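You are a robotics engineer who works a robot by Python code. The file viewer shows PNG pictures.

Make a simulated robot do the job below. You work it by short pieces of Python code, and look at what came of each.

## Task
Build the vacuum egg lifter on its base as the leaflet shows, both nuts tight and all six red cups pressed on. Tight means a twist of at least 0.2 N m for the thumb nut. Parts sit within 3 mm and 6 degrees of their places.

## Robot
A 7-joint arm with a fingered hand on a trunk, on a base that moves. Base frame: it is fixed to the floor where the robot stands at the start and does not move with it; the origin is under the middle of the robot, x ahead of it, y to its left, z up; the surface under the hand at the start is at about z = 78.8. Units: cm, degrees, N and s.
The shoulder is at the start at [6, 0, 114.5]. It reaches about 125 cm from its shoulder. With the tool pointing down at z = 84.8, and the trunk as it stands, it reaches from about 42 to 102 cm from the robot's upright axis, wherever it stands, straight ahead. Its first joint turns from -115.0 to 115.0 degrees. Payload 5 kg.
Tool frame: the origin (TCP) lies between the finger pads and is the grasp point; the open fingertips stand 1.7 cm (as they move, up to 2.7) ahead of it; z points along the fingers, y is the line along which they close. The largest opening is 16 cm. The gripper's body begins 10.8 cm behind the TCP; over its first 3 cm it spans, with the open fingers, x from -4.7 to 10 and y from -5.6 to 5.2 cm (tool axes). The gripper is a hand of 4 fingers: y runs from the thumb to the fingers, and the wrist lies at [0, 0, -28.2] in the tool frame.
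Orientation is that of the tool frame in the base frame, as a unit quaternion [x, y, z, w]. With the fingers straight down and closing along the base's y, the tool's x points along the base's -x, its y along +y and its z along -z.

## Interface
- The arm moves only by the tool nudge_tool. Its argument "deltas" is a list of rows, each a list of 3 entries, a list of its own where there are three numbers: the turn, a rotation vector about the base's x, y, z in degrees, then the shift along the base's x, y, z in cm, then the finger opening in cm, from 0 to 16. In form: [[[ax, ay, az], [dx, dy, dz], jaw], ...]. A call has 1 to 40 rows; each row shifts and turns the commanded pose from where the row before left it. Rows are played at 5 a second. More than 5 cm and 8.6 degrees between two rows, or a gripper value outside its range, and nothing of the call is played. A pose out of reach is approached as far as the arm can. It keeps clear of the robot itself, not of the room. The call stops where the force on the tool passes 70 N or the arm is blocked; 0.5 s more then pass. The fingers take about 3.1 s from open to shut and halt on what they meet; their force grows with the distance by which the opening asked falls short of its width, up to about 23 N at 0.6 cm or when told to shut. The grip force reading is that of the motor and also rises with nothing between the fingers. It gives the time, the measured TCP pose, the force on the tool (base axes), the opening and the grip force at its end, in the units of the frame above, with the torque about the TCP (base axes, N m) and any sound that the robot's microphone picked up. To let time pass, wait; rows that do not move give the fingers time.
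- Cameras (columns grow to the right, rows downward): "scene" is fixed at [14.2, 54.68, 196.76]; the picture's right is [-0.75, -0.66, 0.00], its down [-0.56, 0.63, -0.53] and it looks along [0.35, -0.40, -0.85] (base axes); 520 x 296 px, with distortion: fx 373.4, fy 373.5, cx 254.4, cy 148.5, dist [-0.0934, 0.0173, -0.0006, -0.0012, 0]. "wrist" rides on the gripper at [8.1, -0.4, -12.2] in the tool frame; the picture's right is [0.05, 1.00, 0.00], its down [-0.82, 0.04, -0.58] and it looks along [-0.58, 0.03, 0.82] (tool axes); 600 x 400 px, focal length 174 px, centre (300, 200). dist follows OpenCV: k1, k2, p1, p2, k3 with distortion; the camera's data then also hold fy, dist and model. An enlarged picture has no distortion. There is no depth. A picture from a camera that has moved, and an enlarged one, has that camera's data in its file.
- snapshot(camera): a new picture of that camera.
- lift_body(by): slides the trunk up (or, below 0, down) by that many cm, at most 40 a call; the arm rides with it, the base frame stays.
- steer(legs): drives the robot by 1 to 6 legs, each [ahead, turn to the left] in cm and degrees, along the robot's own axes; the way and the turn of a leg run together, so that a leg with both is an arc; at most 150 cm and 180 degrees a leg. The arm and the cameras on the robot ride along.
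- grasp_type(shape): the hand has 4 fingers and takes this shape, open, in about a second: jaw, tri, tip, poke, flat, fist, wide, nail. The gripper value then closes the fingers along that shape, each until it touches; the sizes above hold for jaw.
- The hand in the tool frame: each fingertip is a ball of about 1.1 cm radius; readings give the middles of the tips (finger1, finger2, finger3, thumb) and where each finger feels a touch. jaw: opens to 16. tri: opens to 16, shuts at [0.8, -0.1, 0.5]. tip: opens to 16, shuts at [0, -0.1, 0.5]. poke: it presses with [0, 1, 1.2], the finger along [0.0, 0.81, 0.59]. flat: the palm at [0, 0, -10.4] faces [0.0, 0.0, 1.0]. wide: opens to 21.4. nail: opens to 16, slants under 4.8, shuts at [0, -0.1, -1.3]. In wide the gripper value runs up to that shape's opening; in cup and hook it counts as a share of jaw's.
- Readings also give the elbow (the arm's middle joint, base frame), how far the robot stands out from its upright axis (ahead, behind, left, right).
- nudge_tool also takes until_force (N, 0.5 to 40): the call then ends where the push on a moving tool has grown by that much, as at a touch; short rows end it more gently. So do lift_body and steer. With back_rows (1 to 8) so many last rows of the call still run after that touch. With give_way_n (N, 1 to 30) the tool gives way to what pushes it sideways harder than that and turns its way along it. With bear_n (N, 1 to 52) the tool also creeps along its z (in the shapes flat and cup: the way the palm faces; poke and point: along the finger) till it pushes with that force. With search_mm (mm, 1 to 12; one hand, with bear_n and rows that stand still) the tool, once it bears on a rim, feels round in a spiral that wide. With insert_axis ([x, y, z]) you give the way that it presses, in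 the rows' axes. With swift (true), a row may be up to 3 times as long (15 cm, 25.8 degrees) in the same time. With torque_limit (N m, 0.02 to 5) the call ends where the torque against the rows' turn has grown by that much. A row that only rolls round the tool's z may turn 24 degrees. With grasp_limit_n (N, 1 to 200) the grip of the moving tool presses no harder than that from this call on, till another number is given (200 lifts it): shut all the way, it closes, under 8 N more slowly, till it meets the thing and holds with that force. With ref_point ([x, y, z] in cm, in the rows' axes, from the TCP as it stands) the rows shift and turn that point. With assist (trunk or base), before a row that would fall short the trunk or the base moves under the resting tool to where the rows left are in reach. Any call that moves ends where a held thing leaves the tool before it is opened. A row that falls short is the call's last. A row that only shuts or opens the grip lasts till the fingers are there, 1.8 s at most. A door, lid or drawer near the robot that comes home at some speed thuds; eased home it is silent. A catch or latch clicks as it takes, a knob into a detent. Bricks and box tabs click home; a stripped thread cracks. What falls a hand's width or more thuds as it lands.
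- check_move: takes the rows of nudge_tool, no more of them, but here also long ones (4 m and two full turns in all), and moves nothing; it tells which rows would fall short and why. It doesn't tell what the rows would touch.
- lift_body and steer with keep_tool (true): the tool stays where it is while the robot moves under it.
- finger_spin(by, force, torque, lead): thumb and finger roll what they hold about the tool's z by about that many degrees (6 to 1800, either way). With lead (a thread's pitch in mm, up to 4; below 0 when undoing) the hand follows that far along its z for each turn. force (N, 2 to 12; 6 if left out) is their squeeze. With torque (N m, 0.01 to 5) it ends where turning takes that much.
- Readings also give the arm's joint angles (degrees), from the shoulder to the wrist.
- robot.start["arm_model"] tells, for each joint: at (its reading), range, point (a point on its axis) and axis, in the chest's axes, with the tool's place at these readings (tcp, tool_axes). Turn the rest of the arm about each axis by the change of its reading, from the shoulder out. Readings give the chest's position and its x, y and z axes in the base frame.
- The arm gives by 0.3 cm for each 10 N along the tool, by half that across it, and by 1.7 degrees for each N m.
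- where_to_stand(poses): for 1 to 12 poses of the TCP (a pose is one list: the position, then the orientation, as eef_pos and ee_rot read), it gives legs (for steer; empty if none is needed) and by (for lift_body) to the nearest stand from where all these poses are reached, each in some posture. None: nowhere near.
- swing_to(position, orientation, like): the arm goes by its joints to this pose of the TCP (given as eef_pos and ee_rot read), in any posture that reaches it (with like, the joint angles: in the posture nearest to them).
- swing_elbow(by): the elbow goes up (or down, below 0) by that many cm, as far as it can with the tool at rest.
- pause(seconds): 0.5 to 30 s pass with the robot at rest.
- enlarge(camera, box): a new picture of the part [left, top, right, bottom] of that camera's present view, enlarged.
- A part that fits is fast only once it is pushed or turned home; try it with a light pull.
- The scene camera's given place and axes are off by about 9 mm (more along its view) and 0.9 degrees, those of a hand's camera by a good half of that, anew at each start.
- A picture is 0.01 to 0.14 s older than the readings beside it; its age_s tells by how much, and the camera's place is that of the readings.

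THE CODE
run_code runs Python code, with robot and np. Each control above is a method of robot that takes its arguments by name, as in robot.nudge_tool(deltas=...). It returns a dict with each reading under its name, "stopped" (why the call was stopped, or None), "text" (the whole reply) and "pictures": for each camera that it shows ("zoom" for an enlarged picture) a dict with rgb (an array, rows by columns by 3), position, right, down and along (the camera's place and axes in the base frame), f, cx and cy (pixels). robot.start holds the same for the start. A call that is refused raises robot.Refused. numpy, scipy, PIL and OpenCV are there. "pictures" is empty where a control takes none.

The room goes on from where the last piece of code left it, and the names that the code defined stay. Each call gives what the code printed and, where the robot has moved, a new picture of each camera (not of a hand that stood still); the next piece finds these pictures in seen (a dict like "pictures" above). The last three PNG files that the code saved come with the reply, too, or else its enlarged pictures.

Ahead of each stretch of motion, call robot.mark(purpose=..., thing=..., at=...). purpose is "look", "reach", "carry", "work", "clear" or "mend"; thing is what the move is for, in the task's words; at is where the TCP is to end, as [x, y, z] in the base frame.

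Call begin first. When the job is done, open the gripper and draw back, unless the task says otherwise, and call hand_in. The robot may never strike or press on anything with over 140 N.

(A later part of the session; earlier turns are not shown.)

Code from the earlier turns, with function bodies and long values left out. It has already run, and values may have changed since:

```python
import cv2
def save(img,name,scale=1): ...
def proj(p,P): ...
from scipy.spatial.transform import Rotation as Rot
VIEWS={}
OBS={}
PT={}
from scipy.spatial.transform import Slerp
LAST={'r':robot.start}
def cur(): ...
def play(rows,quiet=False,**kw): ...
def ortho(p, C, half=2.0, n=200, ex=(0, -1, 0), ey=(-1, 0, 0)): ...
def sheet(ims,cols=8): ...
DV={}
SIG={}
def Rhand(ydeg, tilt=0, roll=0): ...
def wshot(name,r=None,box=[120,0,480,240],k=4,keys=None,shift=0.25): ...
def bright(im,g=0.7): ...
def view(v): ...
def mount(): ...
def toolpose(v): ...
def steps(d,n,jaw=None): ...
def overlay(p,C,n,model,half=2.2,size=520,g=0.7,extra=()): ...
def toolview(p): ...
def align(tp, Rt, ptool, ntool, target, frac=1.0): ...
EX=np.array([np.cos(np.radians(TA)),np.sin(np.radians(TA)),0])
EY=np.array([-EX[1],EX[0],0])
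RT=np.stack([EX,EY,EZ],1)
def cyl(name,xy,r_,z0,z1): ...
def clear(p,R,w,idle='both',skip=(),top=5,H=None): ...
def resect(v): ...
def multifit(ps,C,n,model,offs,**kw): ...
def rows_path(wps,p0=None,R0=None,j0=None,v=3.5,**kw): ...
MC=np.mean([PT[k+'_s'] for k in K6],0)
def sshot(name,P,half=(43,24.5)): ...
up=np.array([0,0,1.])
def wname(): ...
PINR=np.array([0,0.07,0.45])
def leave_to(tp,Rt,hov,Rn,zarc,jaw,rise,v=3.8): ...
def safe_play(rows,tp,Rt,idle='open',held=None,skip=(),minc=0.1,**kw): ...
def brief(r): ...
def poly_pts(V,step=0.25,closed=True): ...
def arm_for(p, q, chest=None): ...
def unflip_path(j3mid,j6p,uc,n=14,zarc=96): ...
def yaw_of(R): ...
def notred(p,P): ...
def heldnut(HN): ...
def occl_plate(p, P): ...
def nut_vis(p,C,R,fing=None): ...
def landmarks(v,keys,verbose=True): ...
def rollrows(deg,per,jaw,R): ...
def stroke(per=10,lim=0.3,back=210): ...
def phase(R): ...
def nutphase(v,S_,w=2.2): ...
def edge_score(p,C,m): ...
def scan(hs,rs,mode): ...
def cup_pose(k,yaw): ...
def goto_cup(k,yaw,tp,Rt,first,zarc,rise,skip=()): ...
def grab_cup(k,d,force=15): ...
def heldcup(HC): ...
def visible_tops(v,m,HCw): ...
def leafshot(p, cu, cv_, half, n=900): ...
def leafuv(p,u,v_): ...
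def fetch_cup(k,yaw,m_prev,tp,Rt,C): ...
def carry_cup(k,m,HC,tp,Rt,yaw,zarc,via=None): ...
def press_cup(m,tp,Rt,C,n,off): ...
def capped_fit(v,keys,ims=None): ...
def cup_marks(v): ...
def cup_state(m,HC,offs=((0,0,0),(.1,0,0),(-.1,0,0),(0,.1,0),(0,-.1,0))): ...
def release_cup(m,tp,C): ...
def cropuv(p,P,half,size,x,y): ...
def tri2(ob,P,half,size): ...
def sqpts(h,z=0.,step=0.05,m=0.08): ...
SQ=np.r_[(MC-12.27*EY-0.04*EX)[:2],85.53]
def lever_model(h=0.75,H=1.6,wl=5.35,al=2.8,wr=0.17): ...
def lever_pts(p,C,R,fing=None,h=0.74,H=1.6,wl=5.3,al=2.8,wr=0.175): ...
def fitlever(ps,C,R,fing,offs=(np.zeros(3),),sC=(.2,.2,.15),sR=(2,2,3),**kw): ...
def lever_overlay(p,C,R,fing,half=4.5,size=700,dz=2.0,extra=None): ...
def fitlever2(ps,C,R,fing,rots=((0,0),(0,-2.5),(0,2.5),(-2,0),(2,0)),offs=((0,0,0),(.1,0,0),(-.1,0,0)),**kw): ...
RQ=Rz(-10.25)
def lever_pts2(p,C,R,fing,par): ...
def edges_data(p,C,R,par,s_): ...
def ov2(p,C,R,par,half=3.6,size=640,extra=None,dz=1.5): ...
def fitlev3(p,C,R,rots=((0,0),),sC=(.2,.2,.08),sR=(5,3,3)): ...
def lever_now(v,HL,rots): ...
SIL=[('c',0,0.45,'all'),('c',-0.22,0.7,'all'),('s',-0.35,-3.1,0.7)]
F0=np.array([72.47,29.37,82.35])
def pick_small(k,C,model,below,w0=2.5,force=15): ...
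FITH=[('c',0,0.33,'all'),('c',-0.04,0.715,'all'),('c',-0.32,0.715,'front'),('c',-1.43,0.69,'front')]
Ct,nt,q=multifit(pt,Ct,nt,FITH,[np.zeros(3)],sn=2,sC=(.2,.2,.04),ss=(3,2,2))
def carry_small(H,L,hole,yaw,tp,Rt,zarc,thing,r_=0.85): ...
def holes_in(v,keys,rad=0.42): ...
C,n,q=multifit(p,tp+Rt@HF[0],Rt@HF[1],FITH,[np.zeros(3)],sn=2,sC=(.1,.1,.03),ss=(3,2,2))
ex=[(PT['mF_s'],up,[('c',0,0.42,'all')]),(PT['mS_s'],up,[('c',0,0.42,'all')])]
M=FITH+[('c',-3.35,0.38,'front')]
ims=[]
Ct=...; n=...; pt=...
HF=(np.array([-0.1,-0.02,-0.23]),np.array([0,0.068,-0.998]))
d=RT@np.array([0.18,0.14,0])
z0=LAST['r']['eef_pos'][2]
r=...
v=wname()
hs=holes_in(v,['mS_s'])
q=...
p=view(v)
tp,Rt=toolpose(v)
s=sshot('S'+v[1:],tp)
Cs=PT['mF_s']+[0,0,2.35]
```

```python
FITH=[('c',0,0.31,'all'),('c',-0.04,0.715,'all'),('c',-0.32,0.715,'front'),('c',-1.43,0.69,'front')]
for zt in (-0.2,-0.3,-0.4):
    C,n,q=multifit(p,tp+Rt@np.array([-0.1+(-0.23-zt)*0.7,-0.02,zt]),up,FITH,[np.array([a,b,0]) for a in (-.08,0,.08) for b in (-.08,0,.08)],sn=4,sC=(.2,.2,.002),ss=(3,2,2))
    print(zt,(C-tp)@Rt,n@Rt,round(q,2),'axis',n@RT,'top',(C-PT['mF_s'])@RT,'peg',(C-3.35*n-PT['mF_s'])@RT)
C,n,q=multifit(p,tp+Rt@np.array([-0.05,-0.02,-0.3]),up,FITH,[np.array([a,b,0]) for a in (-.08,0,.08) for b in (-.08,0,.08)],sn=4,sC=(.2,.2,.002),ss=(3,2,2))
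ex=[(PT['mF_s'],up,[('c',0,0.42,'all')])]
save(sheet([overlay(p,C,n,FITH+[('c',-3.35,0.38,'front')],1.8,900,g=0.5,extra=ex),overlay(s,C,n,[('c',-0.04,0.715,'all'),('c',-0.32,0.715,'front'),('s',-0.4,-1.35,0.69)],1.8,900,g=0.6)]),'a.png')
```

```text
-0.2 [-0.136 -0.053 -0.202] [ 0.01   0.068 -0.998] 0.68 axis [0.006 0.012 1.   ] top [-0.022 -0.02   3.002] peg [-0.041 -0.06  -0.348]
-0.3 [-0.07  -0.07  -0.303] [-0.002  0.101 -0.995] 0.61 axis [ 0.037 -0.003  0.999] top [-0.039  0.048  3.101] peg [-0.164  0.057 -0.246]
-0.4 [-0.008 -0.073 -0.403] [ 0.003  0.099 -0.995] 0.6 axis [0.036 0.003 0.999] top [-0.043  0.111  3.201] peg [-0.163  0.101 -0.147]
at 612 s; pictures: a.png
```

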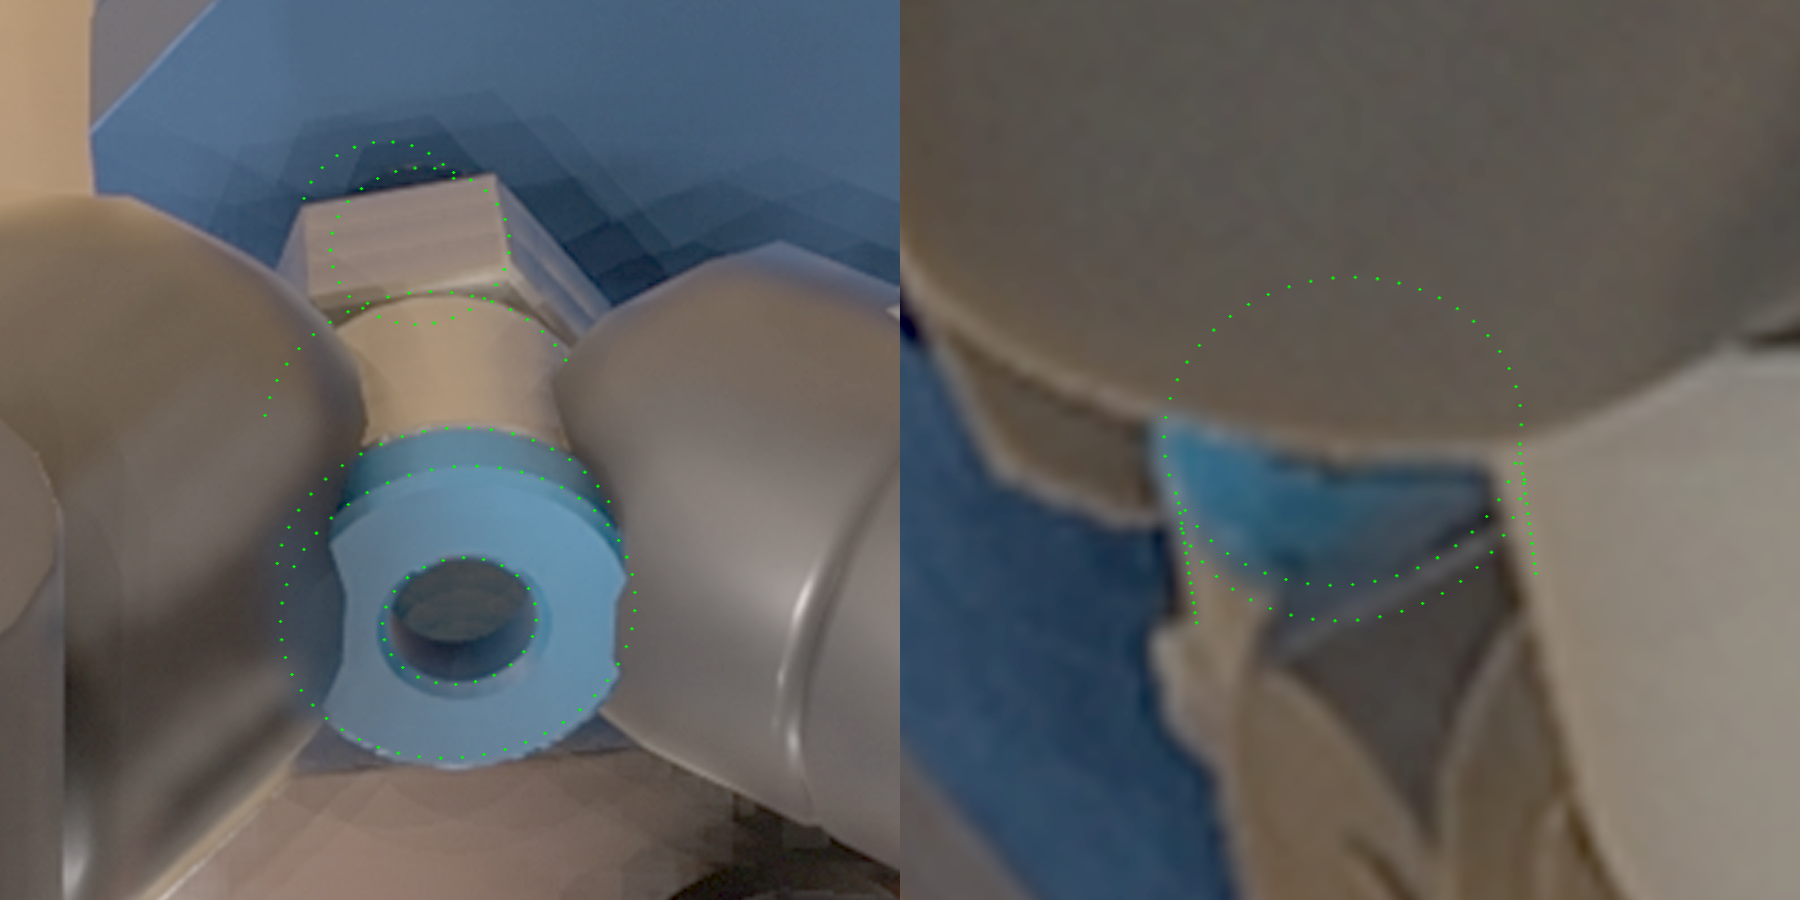

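```python
z1=LAST['r']['eef_pos'][2]
r=play(steps([0,0,-1.35],9,0.0),quiet=False,until_force=10.0);print('went',z1-r['eef_pos'][2])
def small_state(hole,H,model,Hh,marks):
    v=wname();p=wshot(v,box=[250,140,350,216],k=6);hs=holes_in(v,marks)
    for k,(Cc,q) in hs.items():
        if q>0.6: OBS.setdefault(k,{})[v]=proj(view(v),Cc)[0];SIG[k,v]=1.0
    if any(v in OBS.get(k,{}) for k in marks): resect(v)
    p=view(v);tp,Rt=toolpose(v);s=sshot('S'+v[1:],tp);Cs=PT[hole]+[0,0,Hh]
    return v,p,s,tp,Rt,[overlay(p,Cs,up,model,3.0,800,g=0.6),overlay(s,Cs,up,model,4,800,g=0.6)]
v,p,s,tp,Rt,ims=small_state('mF_s',HF,FITH,2.35,['mS_s']);print(tp);save(sheet(ims),'a.png')
```

```text
t: 614.5 | eef_pos: [60.26, 14.57, 87.37] | ee_rot: [0.794, 0.608, 0.018, 0.026] | wrist_force: [0.0, -2.2, 2.8] | torque: [-0.01, -0.02, -0.01] | width: 1.0 | gripper_force: 14.6 | fingertips: [[2.98, 9.48, 0.54], [-0.01, 1.19, 0.52], [-3.03, 10.55, 0.01], [0.01, -1.62, 0.3]] | touch: [-, [0.04, 0.6, 0.4], -, [0.0, -0.78, 0.29]] | joint angles: [-33.1, 33.8, -20.3, 121.3, 21.9, 25.0, 11.6] | heard: snap | stopped in row 9: the force on the tool changed by as much as was asked; the commanded pose now lies on the row's line, as far along as the tool got
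went 0.9699999999999989
mS_s [ 0.05  -0.029 -0.   ] 0.76
[60.237 14.594 87.404]
at 614 s; pictures: scene, wrist, a.png
```

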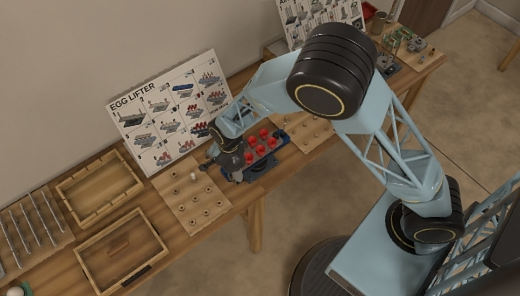

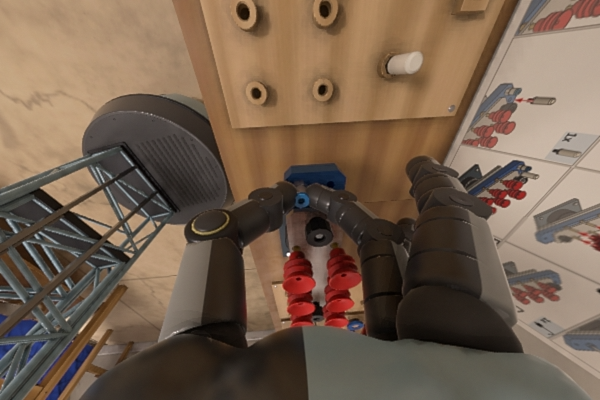

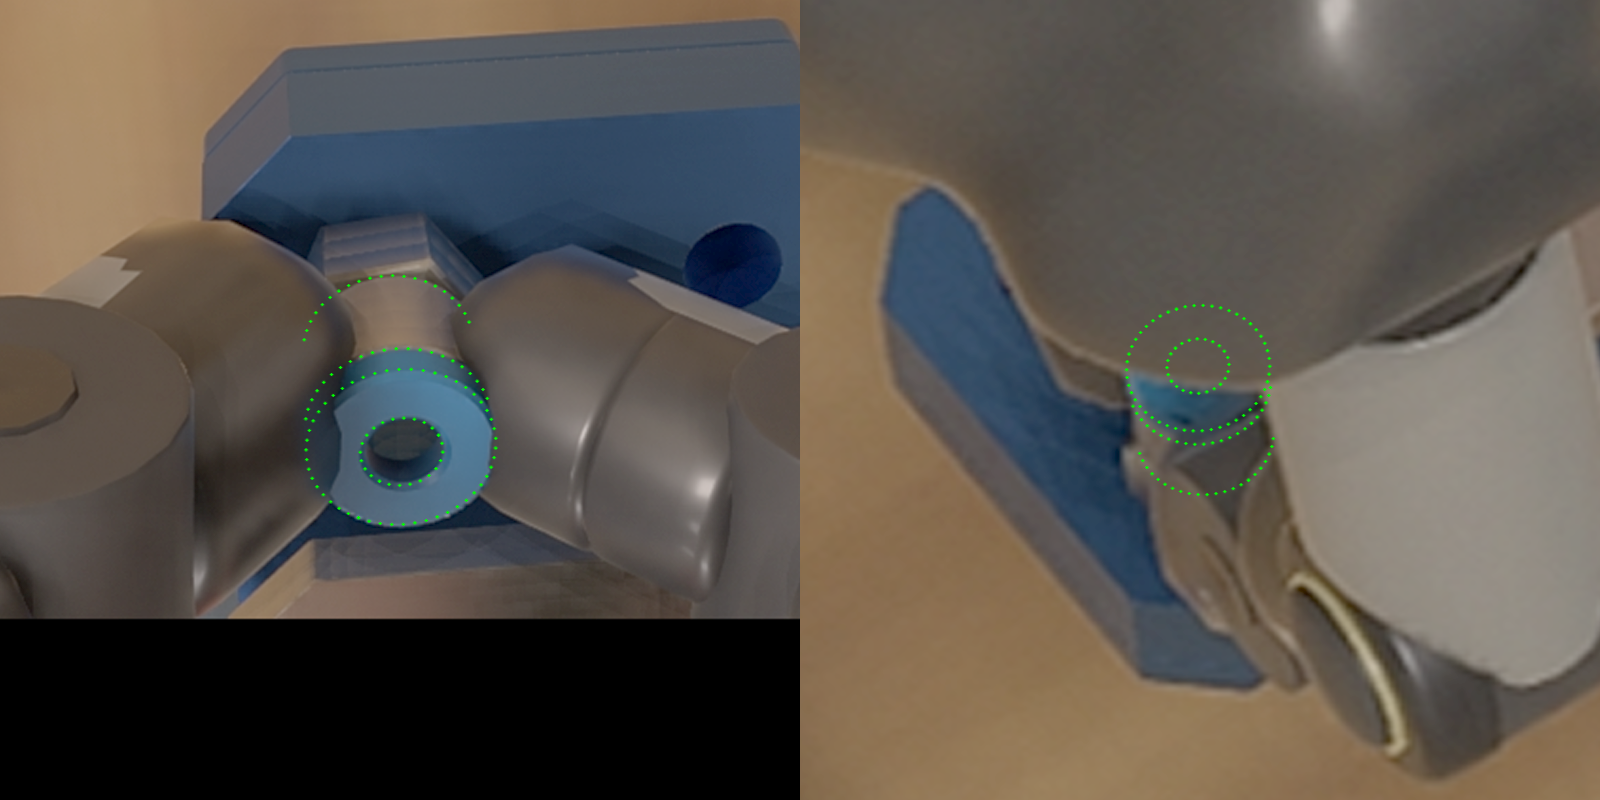

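```python
print(list(r.keys()))
s2=sshot('Ssens',SQ+[0,0,3])
ims=[]
for dz in (0,0.4):
    ims.append(lever_overlay(s2,SQ+[0,0,1.6+dz],RQ,None,4.5,800,dz=1.0,extra=np.vstack([np.r_[MC[:2],85.53]+poly_pts([[-3,-10.5,0],[-3,-13.05,0],[-2.2,-13.83,0],[2.2,-13.83,0],[3,-13.05,0],[3,-10.5,0]],0.25,closed=False)[0]@RT.T])))
C_,R_,q=fitlever([s2],SQ+[0,0,1.6],RQ,None,offs=[np.array([0,0,z]) for z in (0,.2,.4)],sC=(.03,.03,.5),sR=(1,1,2));print((C_-SQ)@RQ,q,np.degrees(Rot.from_matrix(RQ.T@R_).as_rotvec()))
save(sheet(ims),'a.png')
```

```text
['stopped', 'text', 't', 'eef_pos', 'ee_rot', 'wrist_force', 'torque', 'width', 'gripper_force', 'shape', 'fingertips', 'touch', 'joint angles', 'elbow', "joints allow a turn about the tool's z of", 'trunk travel left (down, up)', 'robot x, y, heading', 'stands out', 'chest position', 'chest axes', 'heard', 'stopped in row 9', 'pictures']
[-0.018 -0.039  1.587] 0.8274509803921568 [-1.841 -1.48   0.161]
at 614 s; pictures: a.png
```

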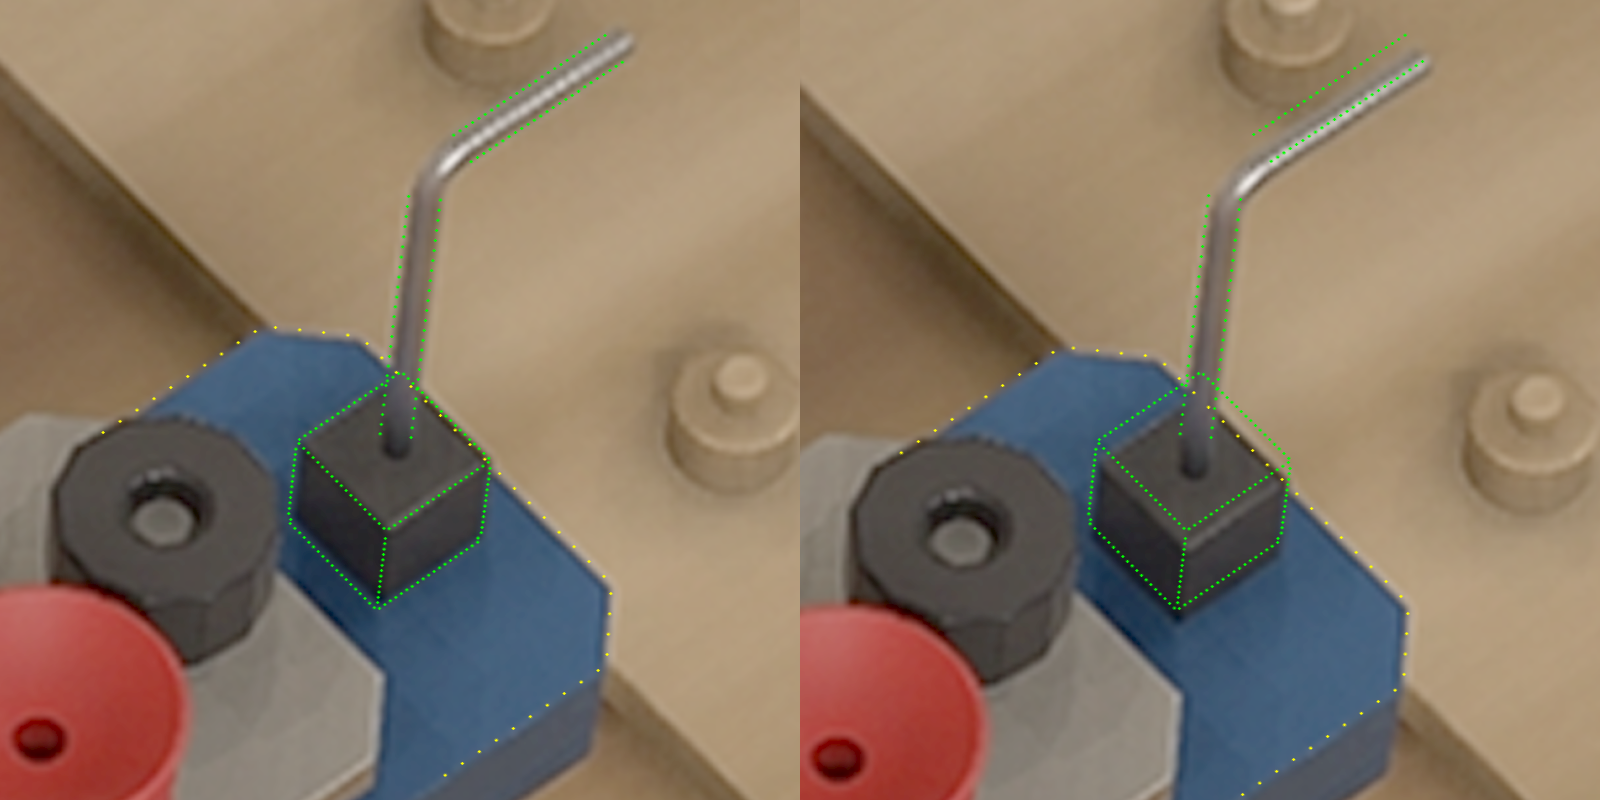

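```python
def brief(r): print({k:r.get(k) for k in ('t','eef_pos','wrist_force','mean force','width','gripper_force','touch','heard','stopped') if r.get(k) is not None})
cyl('fitput',PT['mF_s'],0.72,86.4,87.9);cyl('fithex',PT['mF_s'],0.85,85.5,86.45)
S0=np.array([71.06,21.93,83.6]);Rs_=Rhand(-58,0,4.5);ps_=S0-[0,0,0.62]-Rs_@PINR;hov=ps_+[0,0,2.0]
print(clear(ps_,Rs_,2.4,'both',skip=('sil',)),clear(np.r_[PT['mS_s'][:2],85.53+3.6-0.62]-Rs_@PINR,Rs_,1.9,'both'))
robot.mark(purpose='clear',thing='blue-topped fitting',at=(tp+[0,0,3]).round(1).tolist())
first=[[[0,0,0],[0,0,0.05],1.7],[[0,0,0],[0,0,0.3],2.3]];LAST['jaw']=2.3
rows=first+leave_to(tp+[0,0,0.35],Rt,hov,Rs_,91.0,2.5,2.4)
robot.mark(purpose='reach',thing='white silencer',at=ps_.round(1).tolist())
r=safe_play(rows,tp,Rt,'open',skip=('fitput','fithex','man'),minc=0.1);brief(r)
v=wname();p=wshot(v,box=[250,130,350,230],k=6);tp,Rt=toolpose(v)
C,n,q=multifit(p,S0,up,SIL,[np.array([a,b,0]) for a in (-.12,0,.12) for b in (-.12,0,.12)],sn=0.3,sC=(.3,.3,.02),ss=(4,3,2));print(C-S0,n,q,tp-hov)
save(overlay(p,C,n,SIL,2.8,700),'a.png')
```

```text
[(2.56, 'thumbtip', 'ltray')] [(0.25, 'idle3', 'cup_m1'), (0.27, 'thumbtip', 'fitput'), (0.77, 'fingertip', 'plate'), (0.77, 'thumbtip', 'fithex'), (1.04, 'fingertip', 'nutL')]
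12 [(0.79, ('fingertip', 'plate'), 0), (0.82, ('fingertip', 'sil'), 11), (0.82, ('thumbtip', 'sil'), 11)] every row is in reach
{'t': 617.9, 'eef_pos': [71.14, 22.19, 85.36], 'wrist_force': [0.7, 0.1, 0.3], 'width': 2.49, 'gripper_force': 0.0}
[-0.071 -0.127 -0.004] [-0.001 -0.     1.   ] 0.46153846153846156 [ 0.209  0.08  -0.077]
at 618 s; pictures: scene, wrist, a.png
```

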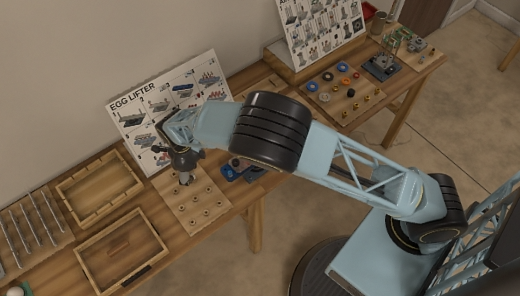

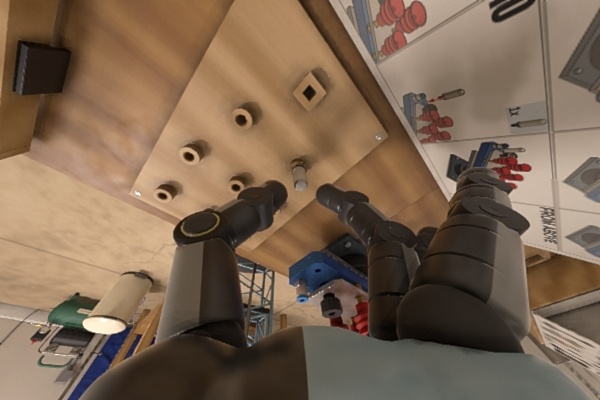

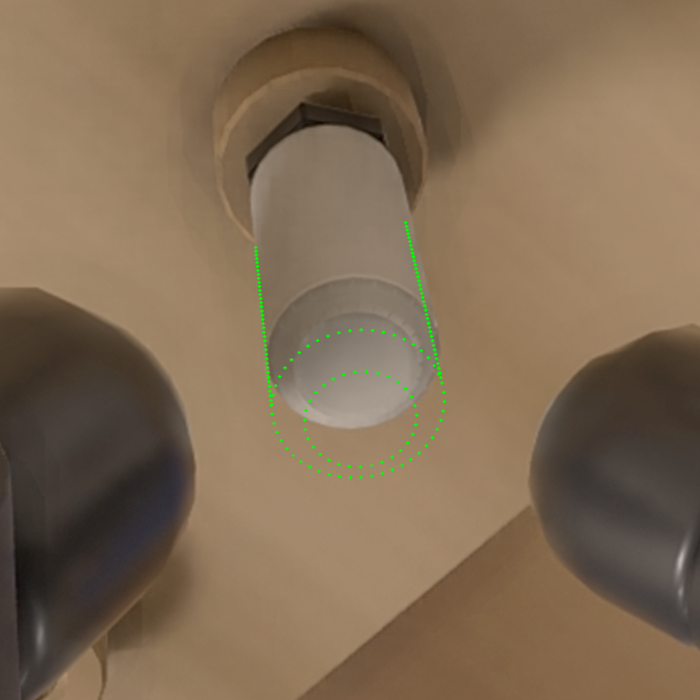

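```python
SIL=[('c',0,0.47,'all'),('c',-0.22,0.7,'all'),('s',-0.35,-3.1,0.7),('c',-3.2,0.7,'front')]
xc=Rt[:,0]*[1,1,0]
C,n,q=multifit(p,S0,up,SIL,[xc*a for a in (0,.15,.3,.45,.6)],sn=0.5,sC=(.4,.4,.02),ss=(5,4,3,2));print(C-S0,n,q,(C-tp)@Rt)
print('roll',Rt[:,2],yaw_of(Rt))
save(overlay(p,C,n,SIL+[('c',-3.6,0.98,'front')],2.8,700),'a.png')
```

```text
[ 0.277  0.154 -0.034] [0.015 0.013 1.   ] 0.7457627118644068 [ 0.105 -0.058  1.781]
roll [ 0.036 -0.067 -0.997] -58.03891332365466
at 618 s; pictures: a.png
```

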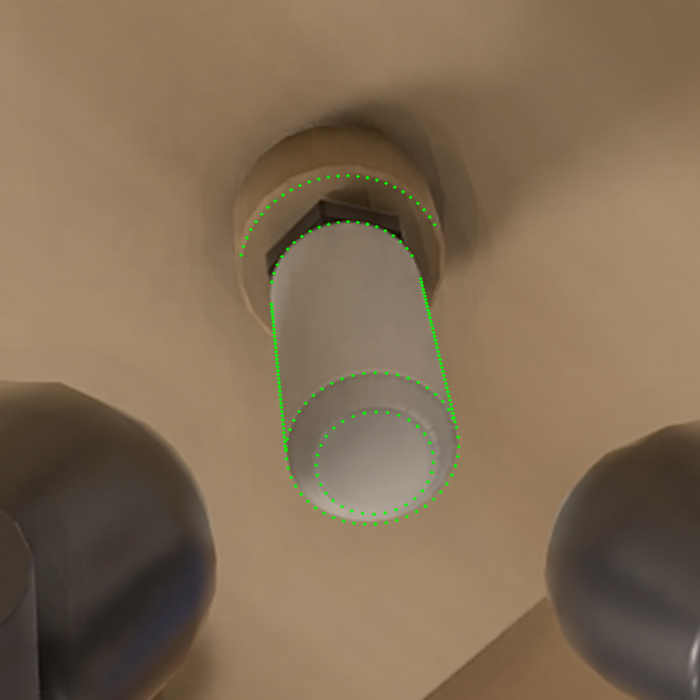

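```python
v=wname();p=wshot(v,box=[150,60,350,215],k=6)
for k,src in (('so2','t2'),('so5','t5'),('so6','t6'),('so3','t3'),('soF','fit')): PT[k]=np.r_[PT[src][:2],80.0]
SOCK=[('c',0,0.98,'all')];ims=[]
for k in ('so2','so3','so6','soF'):
    uv=proj(p,PT[k])[0]
    if not(60<uv[0]<p['rgb'].shape[1]-60 and 60<uv[1]<p['rgb'].shape[0]-60): continue
    Cc,_,q=multifit(p,PT[k],up,[('c',0,0.5,'all'),('c',0,0.97,'all')],[np.array([a,b,0]) for a in (-.2,0,.2) for b in (-.2,0,.2)],sn=0.01,sC=(.4,.4,.002),ss=(5,4,3,2));print(k,Cc-PT[k],round(q,2));ims.append(overlay(p,Cc,up,[('c',0,0.5,'all'),('c',0,0.97,'all')],1.8,300))
    if q>0.5: OBS.setdefault(k,{})[v]=proj(p,Cc)[0];SIG[k,v]=2.0
resect(v);p=view(v);tp,Rt=toolpose(v);print(tp,DV[v])
C,n,q=multifit(p,S0,up,SIL,[xc*a for a in (0,.15,.3)],sn=0.5,sC=(.4,.4,.02),ss=(5,4,3,2));print(C-S0,n,q,(C-tp)@Rt)
save(sheet(ims),'a.png')
```

```text
so2 [ 0.236  0.142 -0.   ] 0.47
so3 [ 0.213  0.034 -0.   ] 0.48
so6 [ 0.199  0.036 -0.   ] 0.42
soF [-0.224  0.177  0.   ] 0.41
Traceback (most recent call last):
  File "code187", line 9, in <module>
    resect(v);p=view(v);tp,Rt=toolpose(v);print(tp,DV[v])
    ~~~~~~^^^
  File "code31", line 14, in resect
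    s=least_squares(f,np.zeros(6),loss='cauchy',f_scale=1.5,x_scale=0.05);DV[v]=s.x
  File "code31", line 13, in <lambda>
    f=lambda x:np.concatenate([((proj(corr(q0,x),P)-UV)/np.maximum(sg,0.7)[:,None]).ravel(),x/np.array([.06]*3+[.09]*3)])
                                 ~~~~^^^^^^^^^^^^^^
  File "code2", line 10, in proj
    P=np.atleast_2d(np.array(P,float))-p['position']
      ~~~~~~~~~~~~~~~~~~~~~~~~~~~~~~~~^~~~~~~~~~~~~~
ValueError: operands could not be broadcast together with shapes (1,0) (3,)
at 618 s; pictures: 1813_zoom.png, 1814_zoom.png, 1815_zoom.png
```

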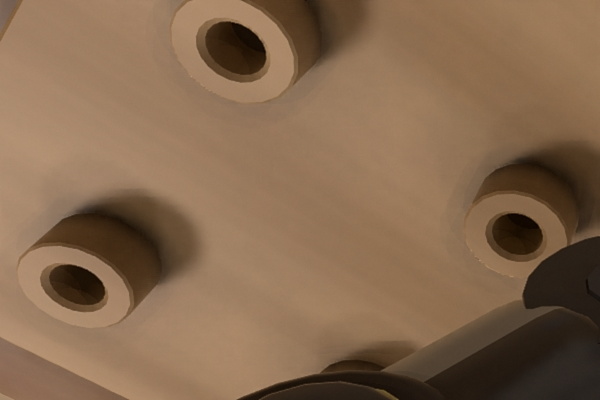

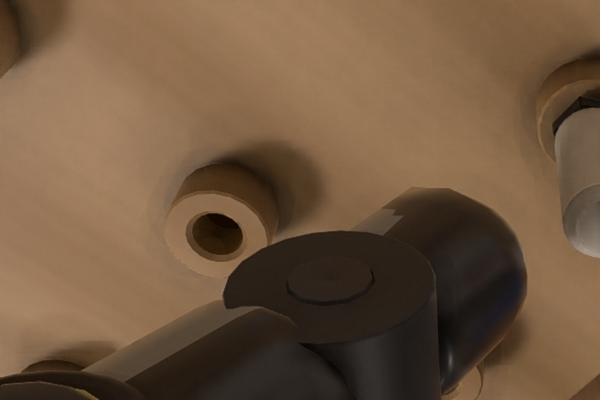

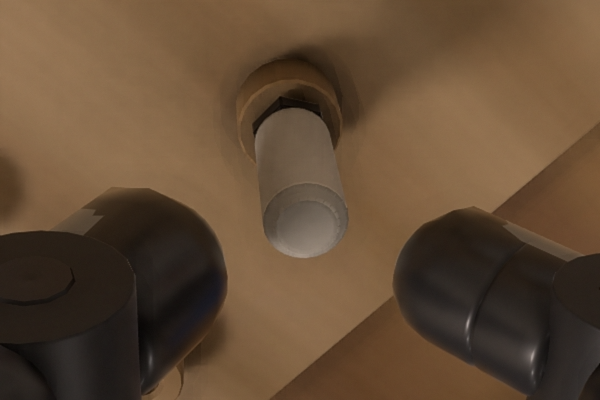

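```python
p=view(v);tp,Rt=toolpose(v)
C,n,q=multifit(p,S0,up,SIL,[xc*a for a in (.15,.3,.45)],sn=0.5,sC=(.4,.4,.02),ss=(5,4,3,2));print(C-S0,q)
C=C-0.03*xc
HS,ims,v=pick_small('sil',C,SIL,0.64);tp,Rt=toolpose(v)
robot.mark(purpose='carry',thing='white silencer',at=[63.1,14.1,88.9])
r=play([[[0,0,0],[0,0,z],0.0] for z in (0.3,0.6,0.9,0.8)],quiet=True);brief(r)
v=wname();p=wshot(v,box=[250,150,350,216],k=6);pt=toolview(VIEWS[v]);tp,Rt=toolpose(v)
SILH=[('c',0,0.47,'all'),('c',-0.22,0.7,'all'),('s',-1.9,-3.1,0.7),('c',-3.2,0.7,'front')]
Ct,nt,q=multifit(pt,HS[0],HS[1],SILH,[np.array([a,b,0]) for a in (-.1,0,.1) for b in (-.1,0,.1)],sn=2,sC=(.2,.2,.01),ss=(3,2,2));print('in hand',Ct,nt,round(q,2),Rt@nt);HS=(Ct,nt)
save(sheet(ims+[overlay(pt,Ct,nt,SILH,2.6,600)]),'a.png')
```

```text
[ 0.272  0.152 -0.05 ] 0.7627118644067796
{'t': 618.9, 'eef_pos': [71.05, 22.22, 83.47], 'wrist_force': [-0.3, -0.3, 0.4], 'width': 2.07, 'gripper_force': 0.1}
off in tool [0.07  0.042 0.032] 0.69
{'t': 620.4, 'eef_pos': [70.96, 22.11, 83.43], 'wrist_force': [0.1, -1.0, 0.1], 'width': 1.02, 'gripper_force': 14.7, 'touch': [None, [0.1, 0.68, 0.48], None, [0.07, -0.69, 0.42]]}
in hand [-0.018  0.04  -0.187] [ 0.025  0.061 -0.998] 0.61
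{'t': 621.7, 'eef_pos': [71.09, 22.12, 85.84], 'wrist_force': [0.1, -0.1, -0.7], 'width': 1.02, 'gripper_force': 14.7, 'touch': [None, [0.07, 0.58, 0.43], None, [0.0, -0.7, 0.42]]}
in hand [-0.017  0.028 -0.186] [ 0.024  0.059 -0.998] 0.63 [0.012 0.03  0.999]
at 622 s; pictures: scene, wrist, a.png
```

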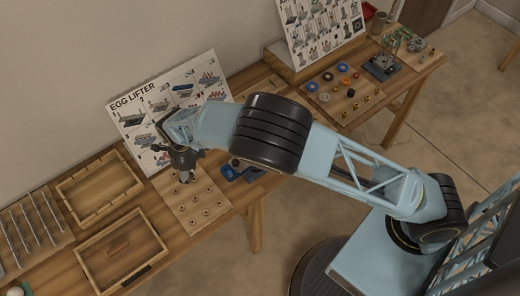

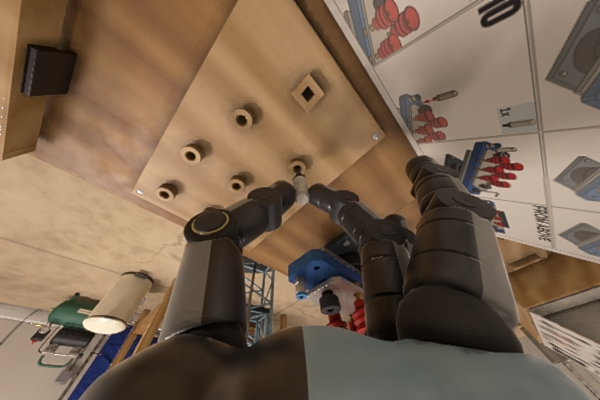

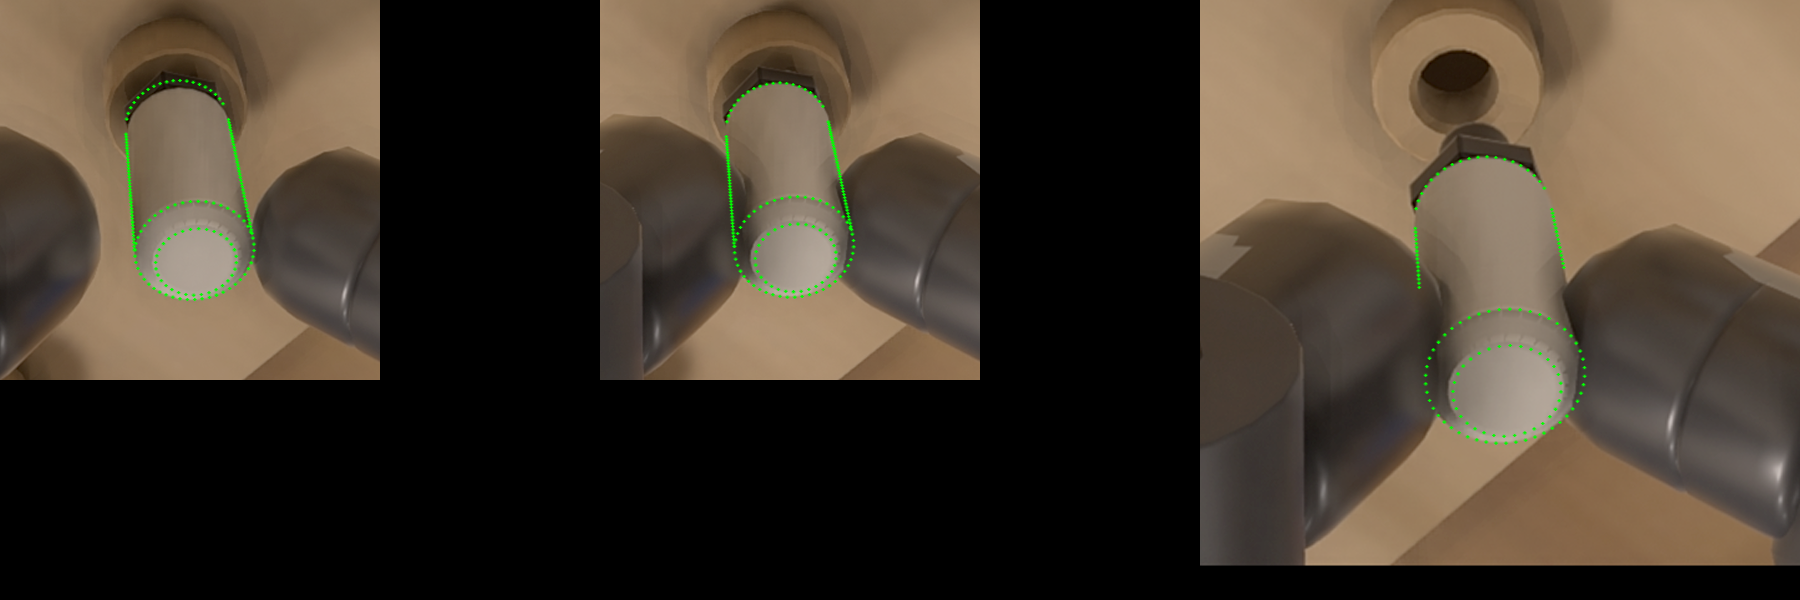

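```python
names=[k for k in VIEWS if k[0]=='W'][-5:];print(names)
pa=view(names[-3]);res=[]
ta,Ra=toolpose(names[-3])
for hf in (3.2,3.1,3.05,3.0,2.95):
    M=[('c',0,0.5,'all'),('c',-0.22,0.7,'all'),('s',-0.4,-hf+.1,0.7),('c',-hf,0.7,'front')]
    C_,n_,q=multifit(pa,ta+Ra@np.array([0.03,0.1,-0.17]),up,M,[np.array([a,b,0]) for a in (-.1,0,.1) for b in (-.1,0,.1)],sn=3,sC=(.3,.3,.01),ss=(4,3,2));print(hf,n_@Ra[:,:2]-up@Ra[:,:2],round(q,2));res.append((abs(n_@Ra[:,0]-up@Ra[:,0]),hf))
hf=min(res)[1];SILH=[('c',0,0.5,'all'),('c',-0.22,0.7,'all'),('s',-1.9,-hf+.1,0.7),('c',-hf,0.7,'front')]
Ct,nt,q=multifit(pt,HS[0],np.array([0,0.06,-1]),SILH,[np.array([a,b,0]) for a in (-.1,0,.1) for b in (-.1,0,.1)],sn=2,sC=(.2,.2,.01),ss=(3,2,2));print(hf,'in hand',Ct,nt,round(q,2),Rt@nt);HS=(Ct,nt)
save(overlay(pt,Ct,nt,SILH+[('c',-4.55,0.38,'front')],2.2,800),'a.png')
```

```text
['W142', 'W143', 'W144', 'W145', 'W146']
3.2 [ 0.036 -0.03 ] 0.82
3.1 [ 0.014 -0.027] 0.82
3.05 [ 0.005 -0.025] 0.85
3.0 [-0.003 -0.023] 0.83
2.95 [-0.013 -0.022] 0.82
3.0 in hand [-0.058  0.027 -0.174] [-0.024  0.065 -0.998] 0.65 [-0.026 -0.001  1.   ]
at 622 s; pictures: a.png
```

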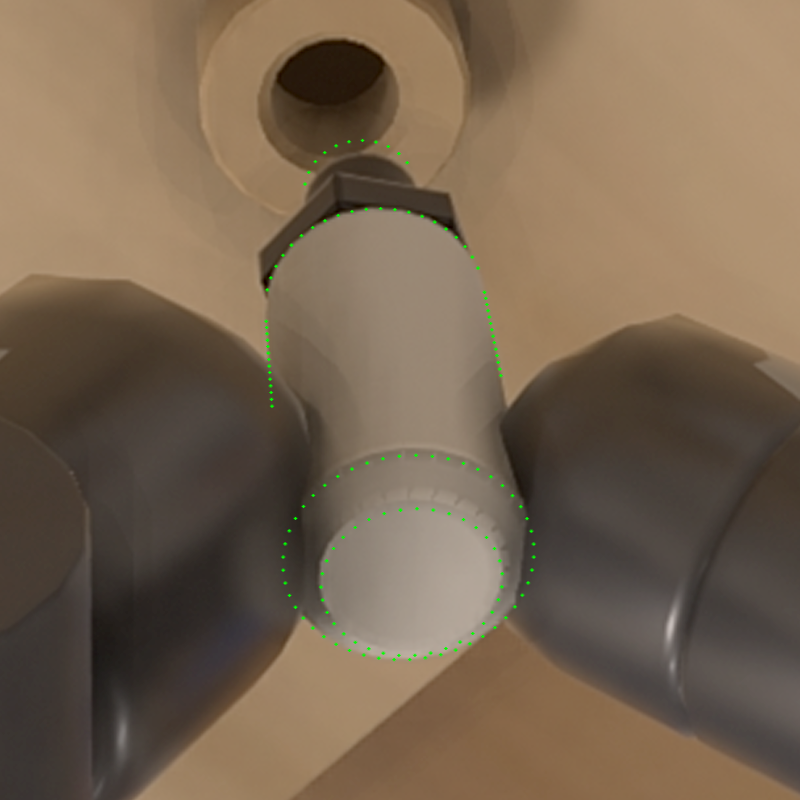

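```python
HS=(np.array([0.014,0.022,-0.2]),np.array([0,0.063,-0.998]));cyl('silsock',S0,1.0,78.8,80.0)
r=carry_small(HS,4.4,'mS_s',-58,tp,Rt,91.8,'white silencer',r_=0.78)
v=wname();p=wshot(v,box=[250,140,350,216],k=6);tp,Rt=toolpose(v);s=sshot('S'+v[1:],tp)
hs=holes_in(v,['mS_s'])
FOOT=[('s',-1.9,-2.9,0.7),('c',-3.03,0.7,'front'),('c',-4.4,0.38,'front')]
C,n,q=multifit(p,tp+Rt@HS[0],Rt@HS[1],FOOT,[np.zeros(3)],sn=0.2,sC=(.1,.1,.003),ss=(3,2,2));print((C-tp)@Rt,n@Rt,q,n,'peg-hole as seen',(C-4.4*n-hs['mS_s'][0]))
ex=[(hs['mS_s'][0],up,[('c',0,0.42,'all')]),(PT['mF_s']+[0,0,2.35],up,FITH[:3])]
save(sheet([overlay(p,C,n,FOOT+SILH[:2],3.2,900,g=0.6,extra=ex),overlay(s,C,n,FOOT+SILH[:2],4,900,g=0.6,extra=ex)]),'a.png')
```

```text
7 [(0.51, ('held', 'man'), 6), (0.68, ('idle3', 'cup_m1'), 6), (0.77, ('thumbtip', 'fitput'), 6)] every row is in reach
{'t': 623.5, 'eef_pos': [63.11, 14.11, 90.31], 'wrist_force': [-0.2, 0.5, 0.6], 'width': 1.02, 'gripper_force': 14.9, 'touch': [None, [0.07, 0.71, 0.45], None, [0.06, -0.6, 0.35]]}
mS_s [ 0.15  -0.099 -0.   ] 0.72
[ 0.004  0.031 -0.2  ] [-0.     0.065 -0.998] 0.8 [-0.005  0.002  1.   ] peg-hole as seen [-0.076  0.021  0.583]
at 624 s; pictures: scene, wrist, a.png
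```

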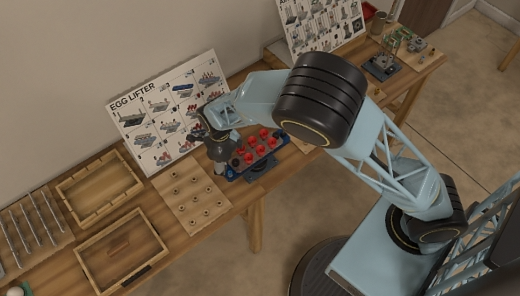

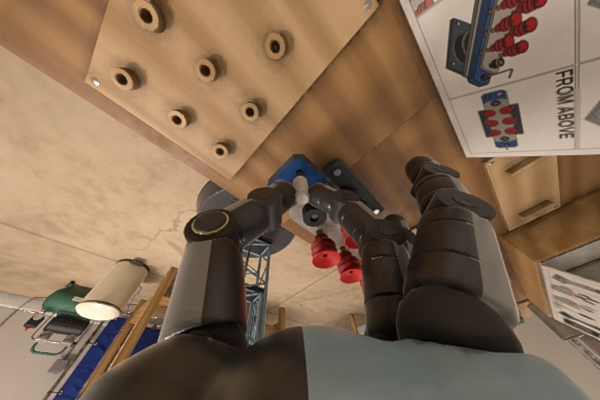

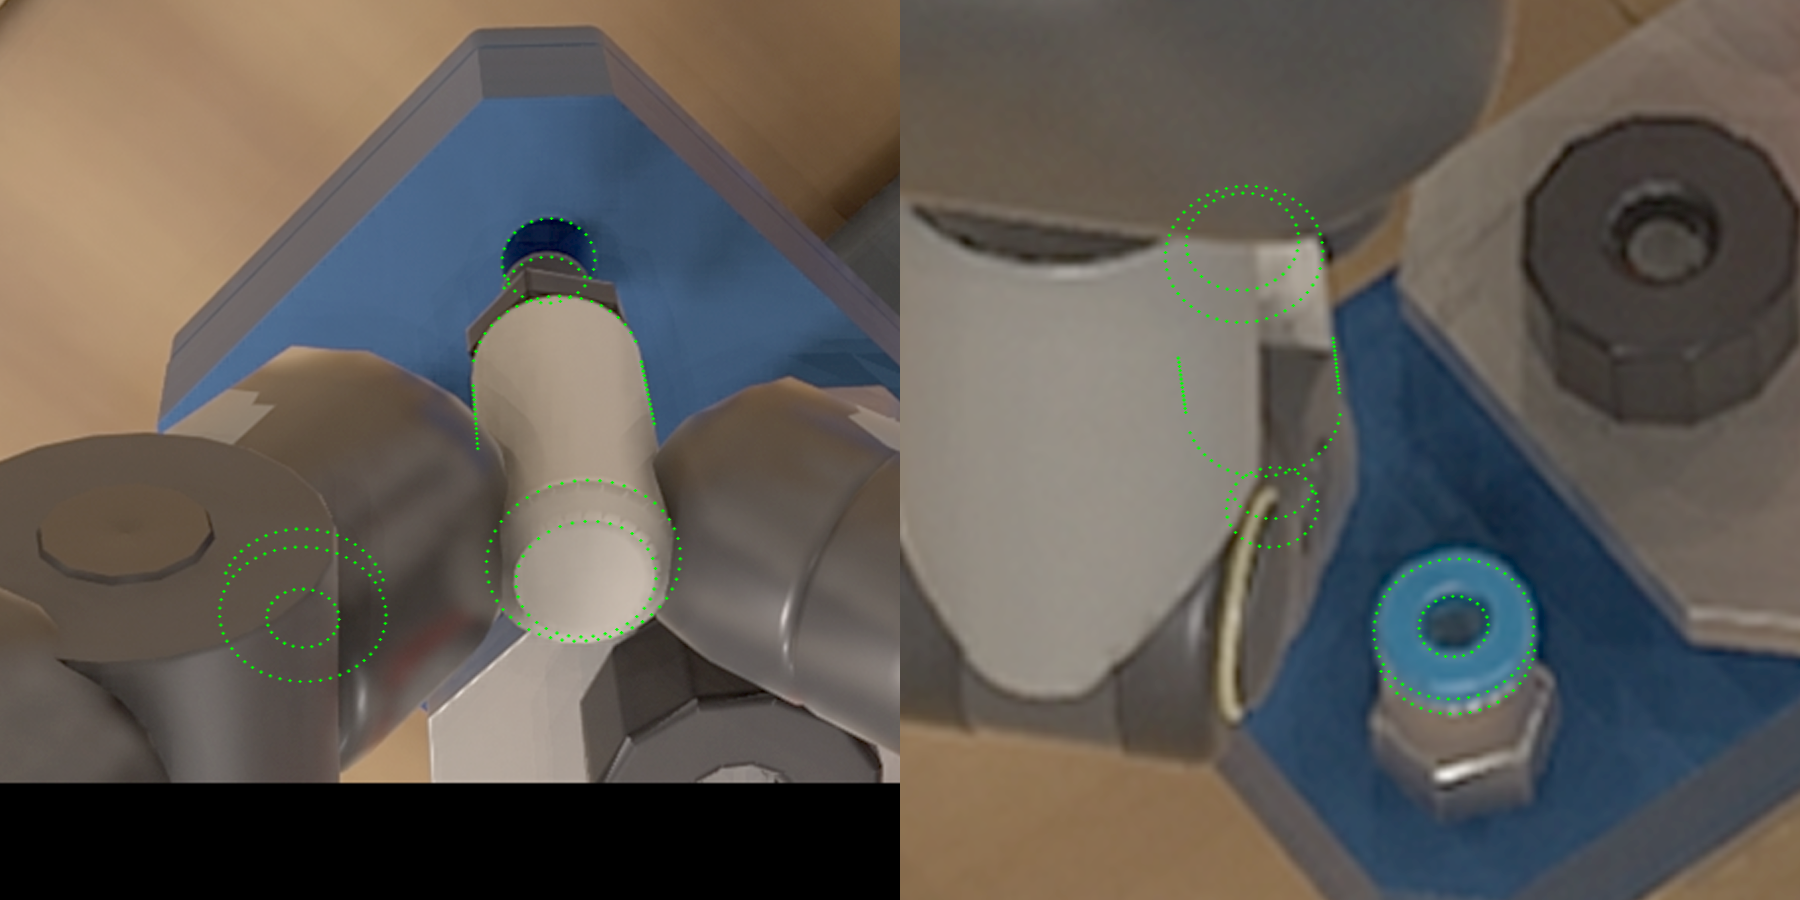

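```python
off=C-4.4*n-hs['mS_s'][0];z0=LAST['r']['eef_pos'][2]
robot.mark(purpose='work',thing='white silencer, into its hole',at=(tp-off-[0,0,0.95]).round(1).tolist())
r=play([[[0,0,0],[float(-off[0]),float(-off[1]),-0.25],0.0]]+steps([0,0,-0.8],4,0.0),quiet=True,until_force=3.0);brief(r);print('went',z0-r['eef_pos'][2])
if z0-r['eef_pos'][2]>0.75:
    r=play(steps([0,0,-1.2],8,0.0),quiet=True,until_force=10.0);brief(r);print('went',z0-r['eef_pos'][2])
v=wname();p=wshot(v,box=[250,140,350,216],k=6);tp,Rt=toolpose(v);s=sshot('S'+v[1:],tp)
Cs=PT['mS_s']+[0,0,3.45]
C,n,q=multifit(p,Cs,up,FOOT[:2]+SILH[:2],[np.array([a,b,0]) for a in (-.15,0,.15) for b in (-.15,0,.15)],sn=1,sC=(.3,.3,.003),ss=(4,3,2));print(C-Cs,n,q,(C-tp)@Rt)
out_=np.r_[MC[:2],85.53]+poly_pts([[-3,10.5,0],[-3,13.05,0],[-2.2,13.83,0],[2.2,13.83,0],[3,13.05,0],[3,10.5,0]],0.25,closed=False)[0]@RT.T
im=overlay(p,Cs,up,FOOT[:2]+SILH[:2],3.2,900,g=0.6)
im2=bright(ortho(p,np.r_[(MC+12.3*EY)[:2],85.53],(3.3,2.0),1320,ex=EX,ey=-EY),0.55).copy();cv2.circle(im2,(660+298,400-8),156,(0,255,0),1);cv2.rectangle(im2,(60,400-306),(1260,799),(0,255,0),1)
save(im,'a.png');save(im2,'b.png')
```

```text
STOPPED: stopped in row 5: the force on the tool changed by as much as was asked; the commanded pose now lies on the row's line, as far along as the tool got
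{'t': 625.2, 'eef_pos': [63.16, 14.12, 89.6], 'wrist_force': [0.4, -0.5, 0.7], 'width': 0.95, 'gripper_force': 15.5, 'touch': [None, [0.07, 0.58, 0.49], None, [0.02, -0.74, 0.26]], 'stopped': "stopped in row 5: the force on the tool changed by as much as was asked; the commanded pose now lies on the row's line, as far along as the tool got"}
went 0.710000000000008
[-0.122 -0.16   0.   ] [ 0.025 -0.025  0.999] 0.518796992481203 [-0.281  0.102  0.615]
at 625 s; pictures: scene, wrist, a.png, b.png
```

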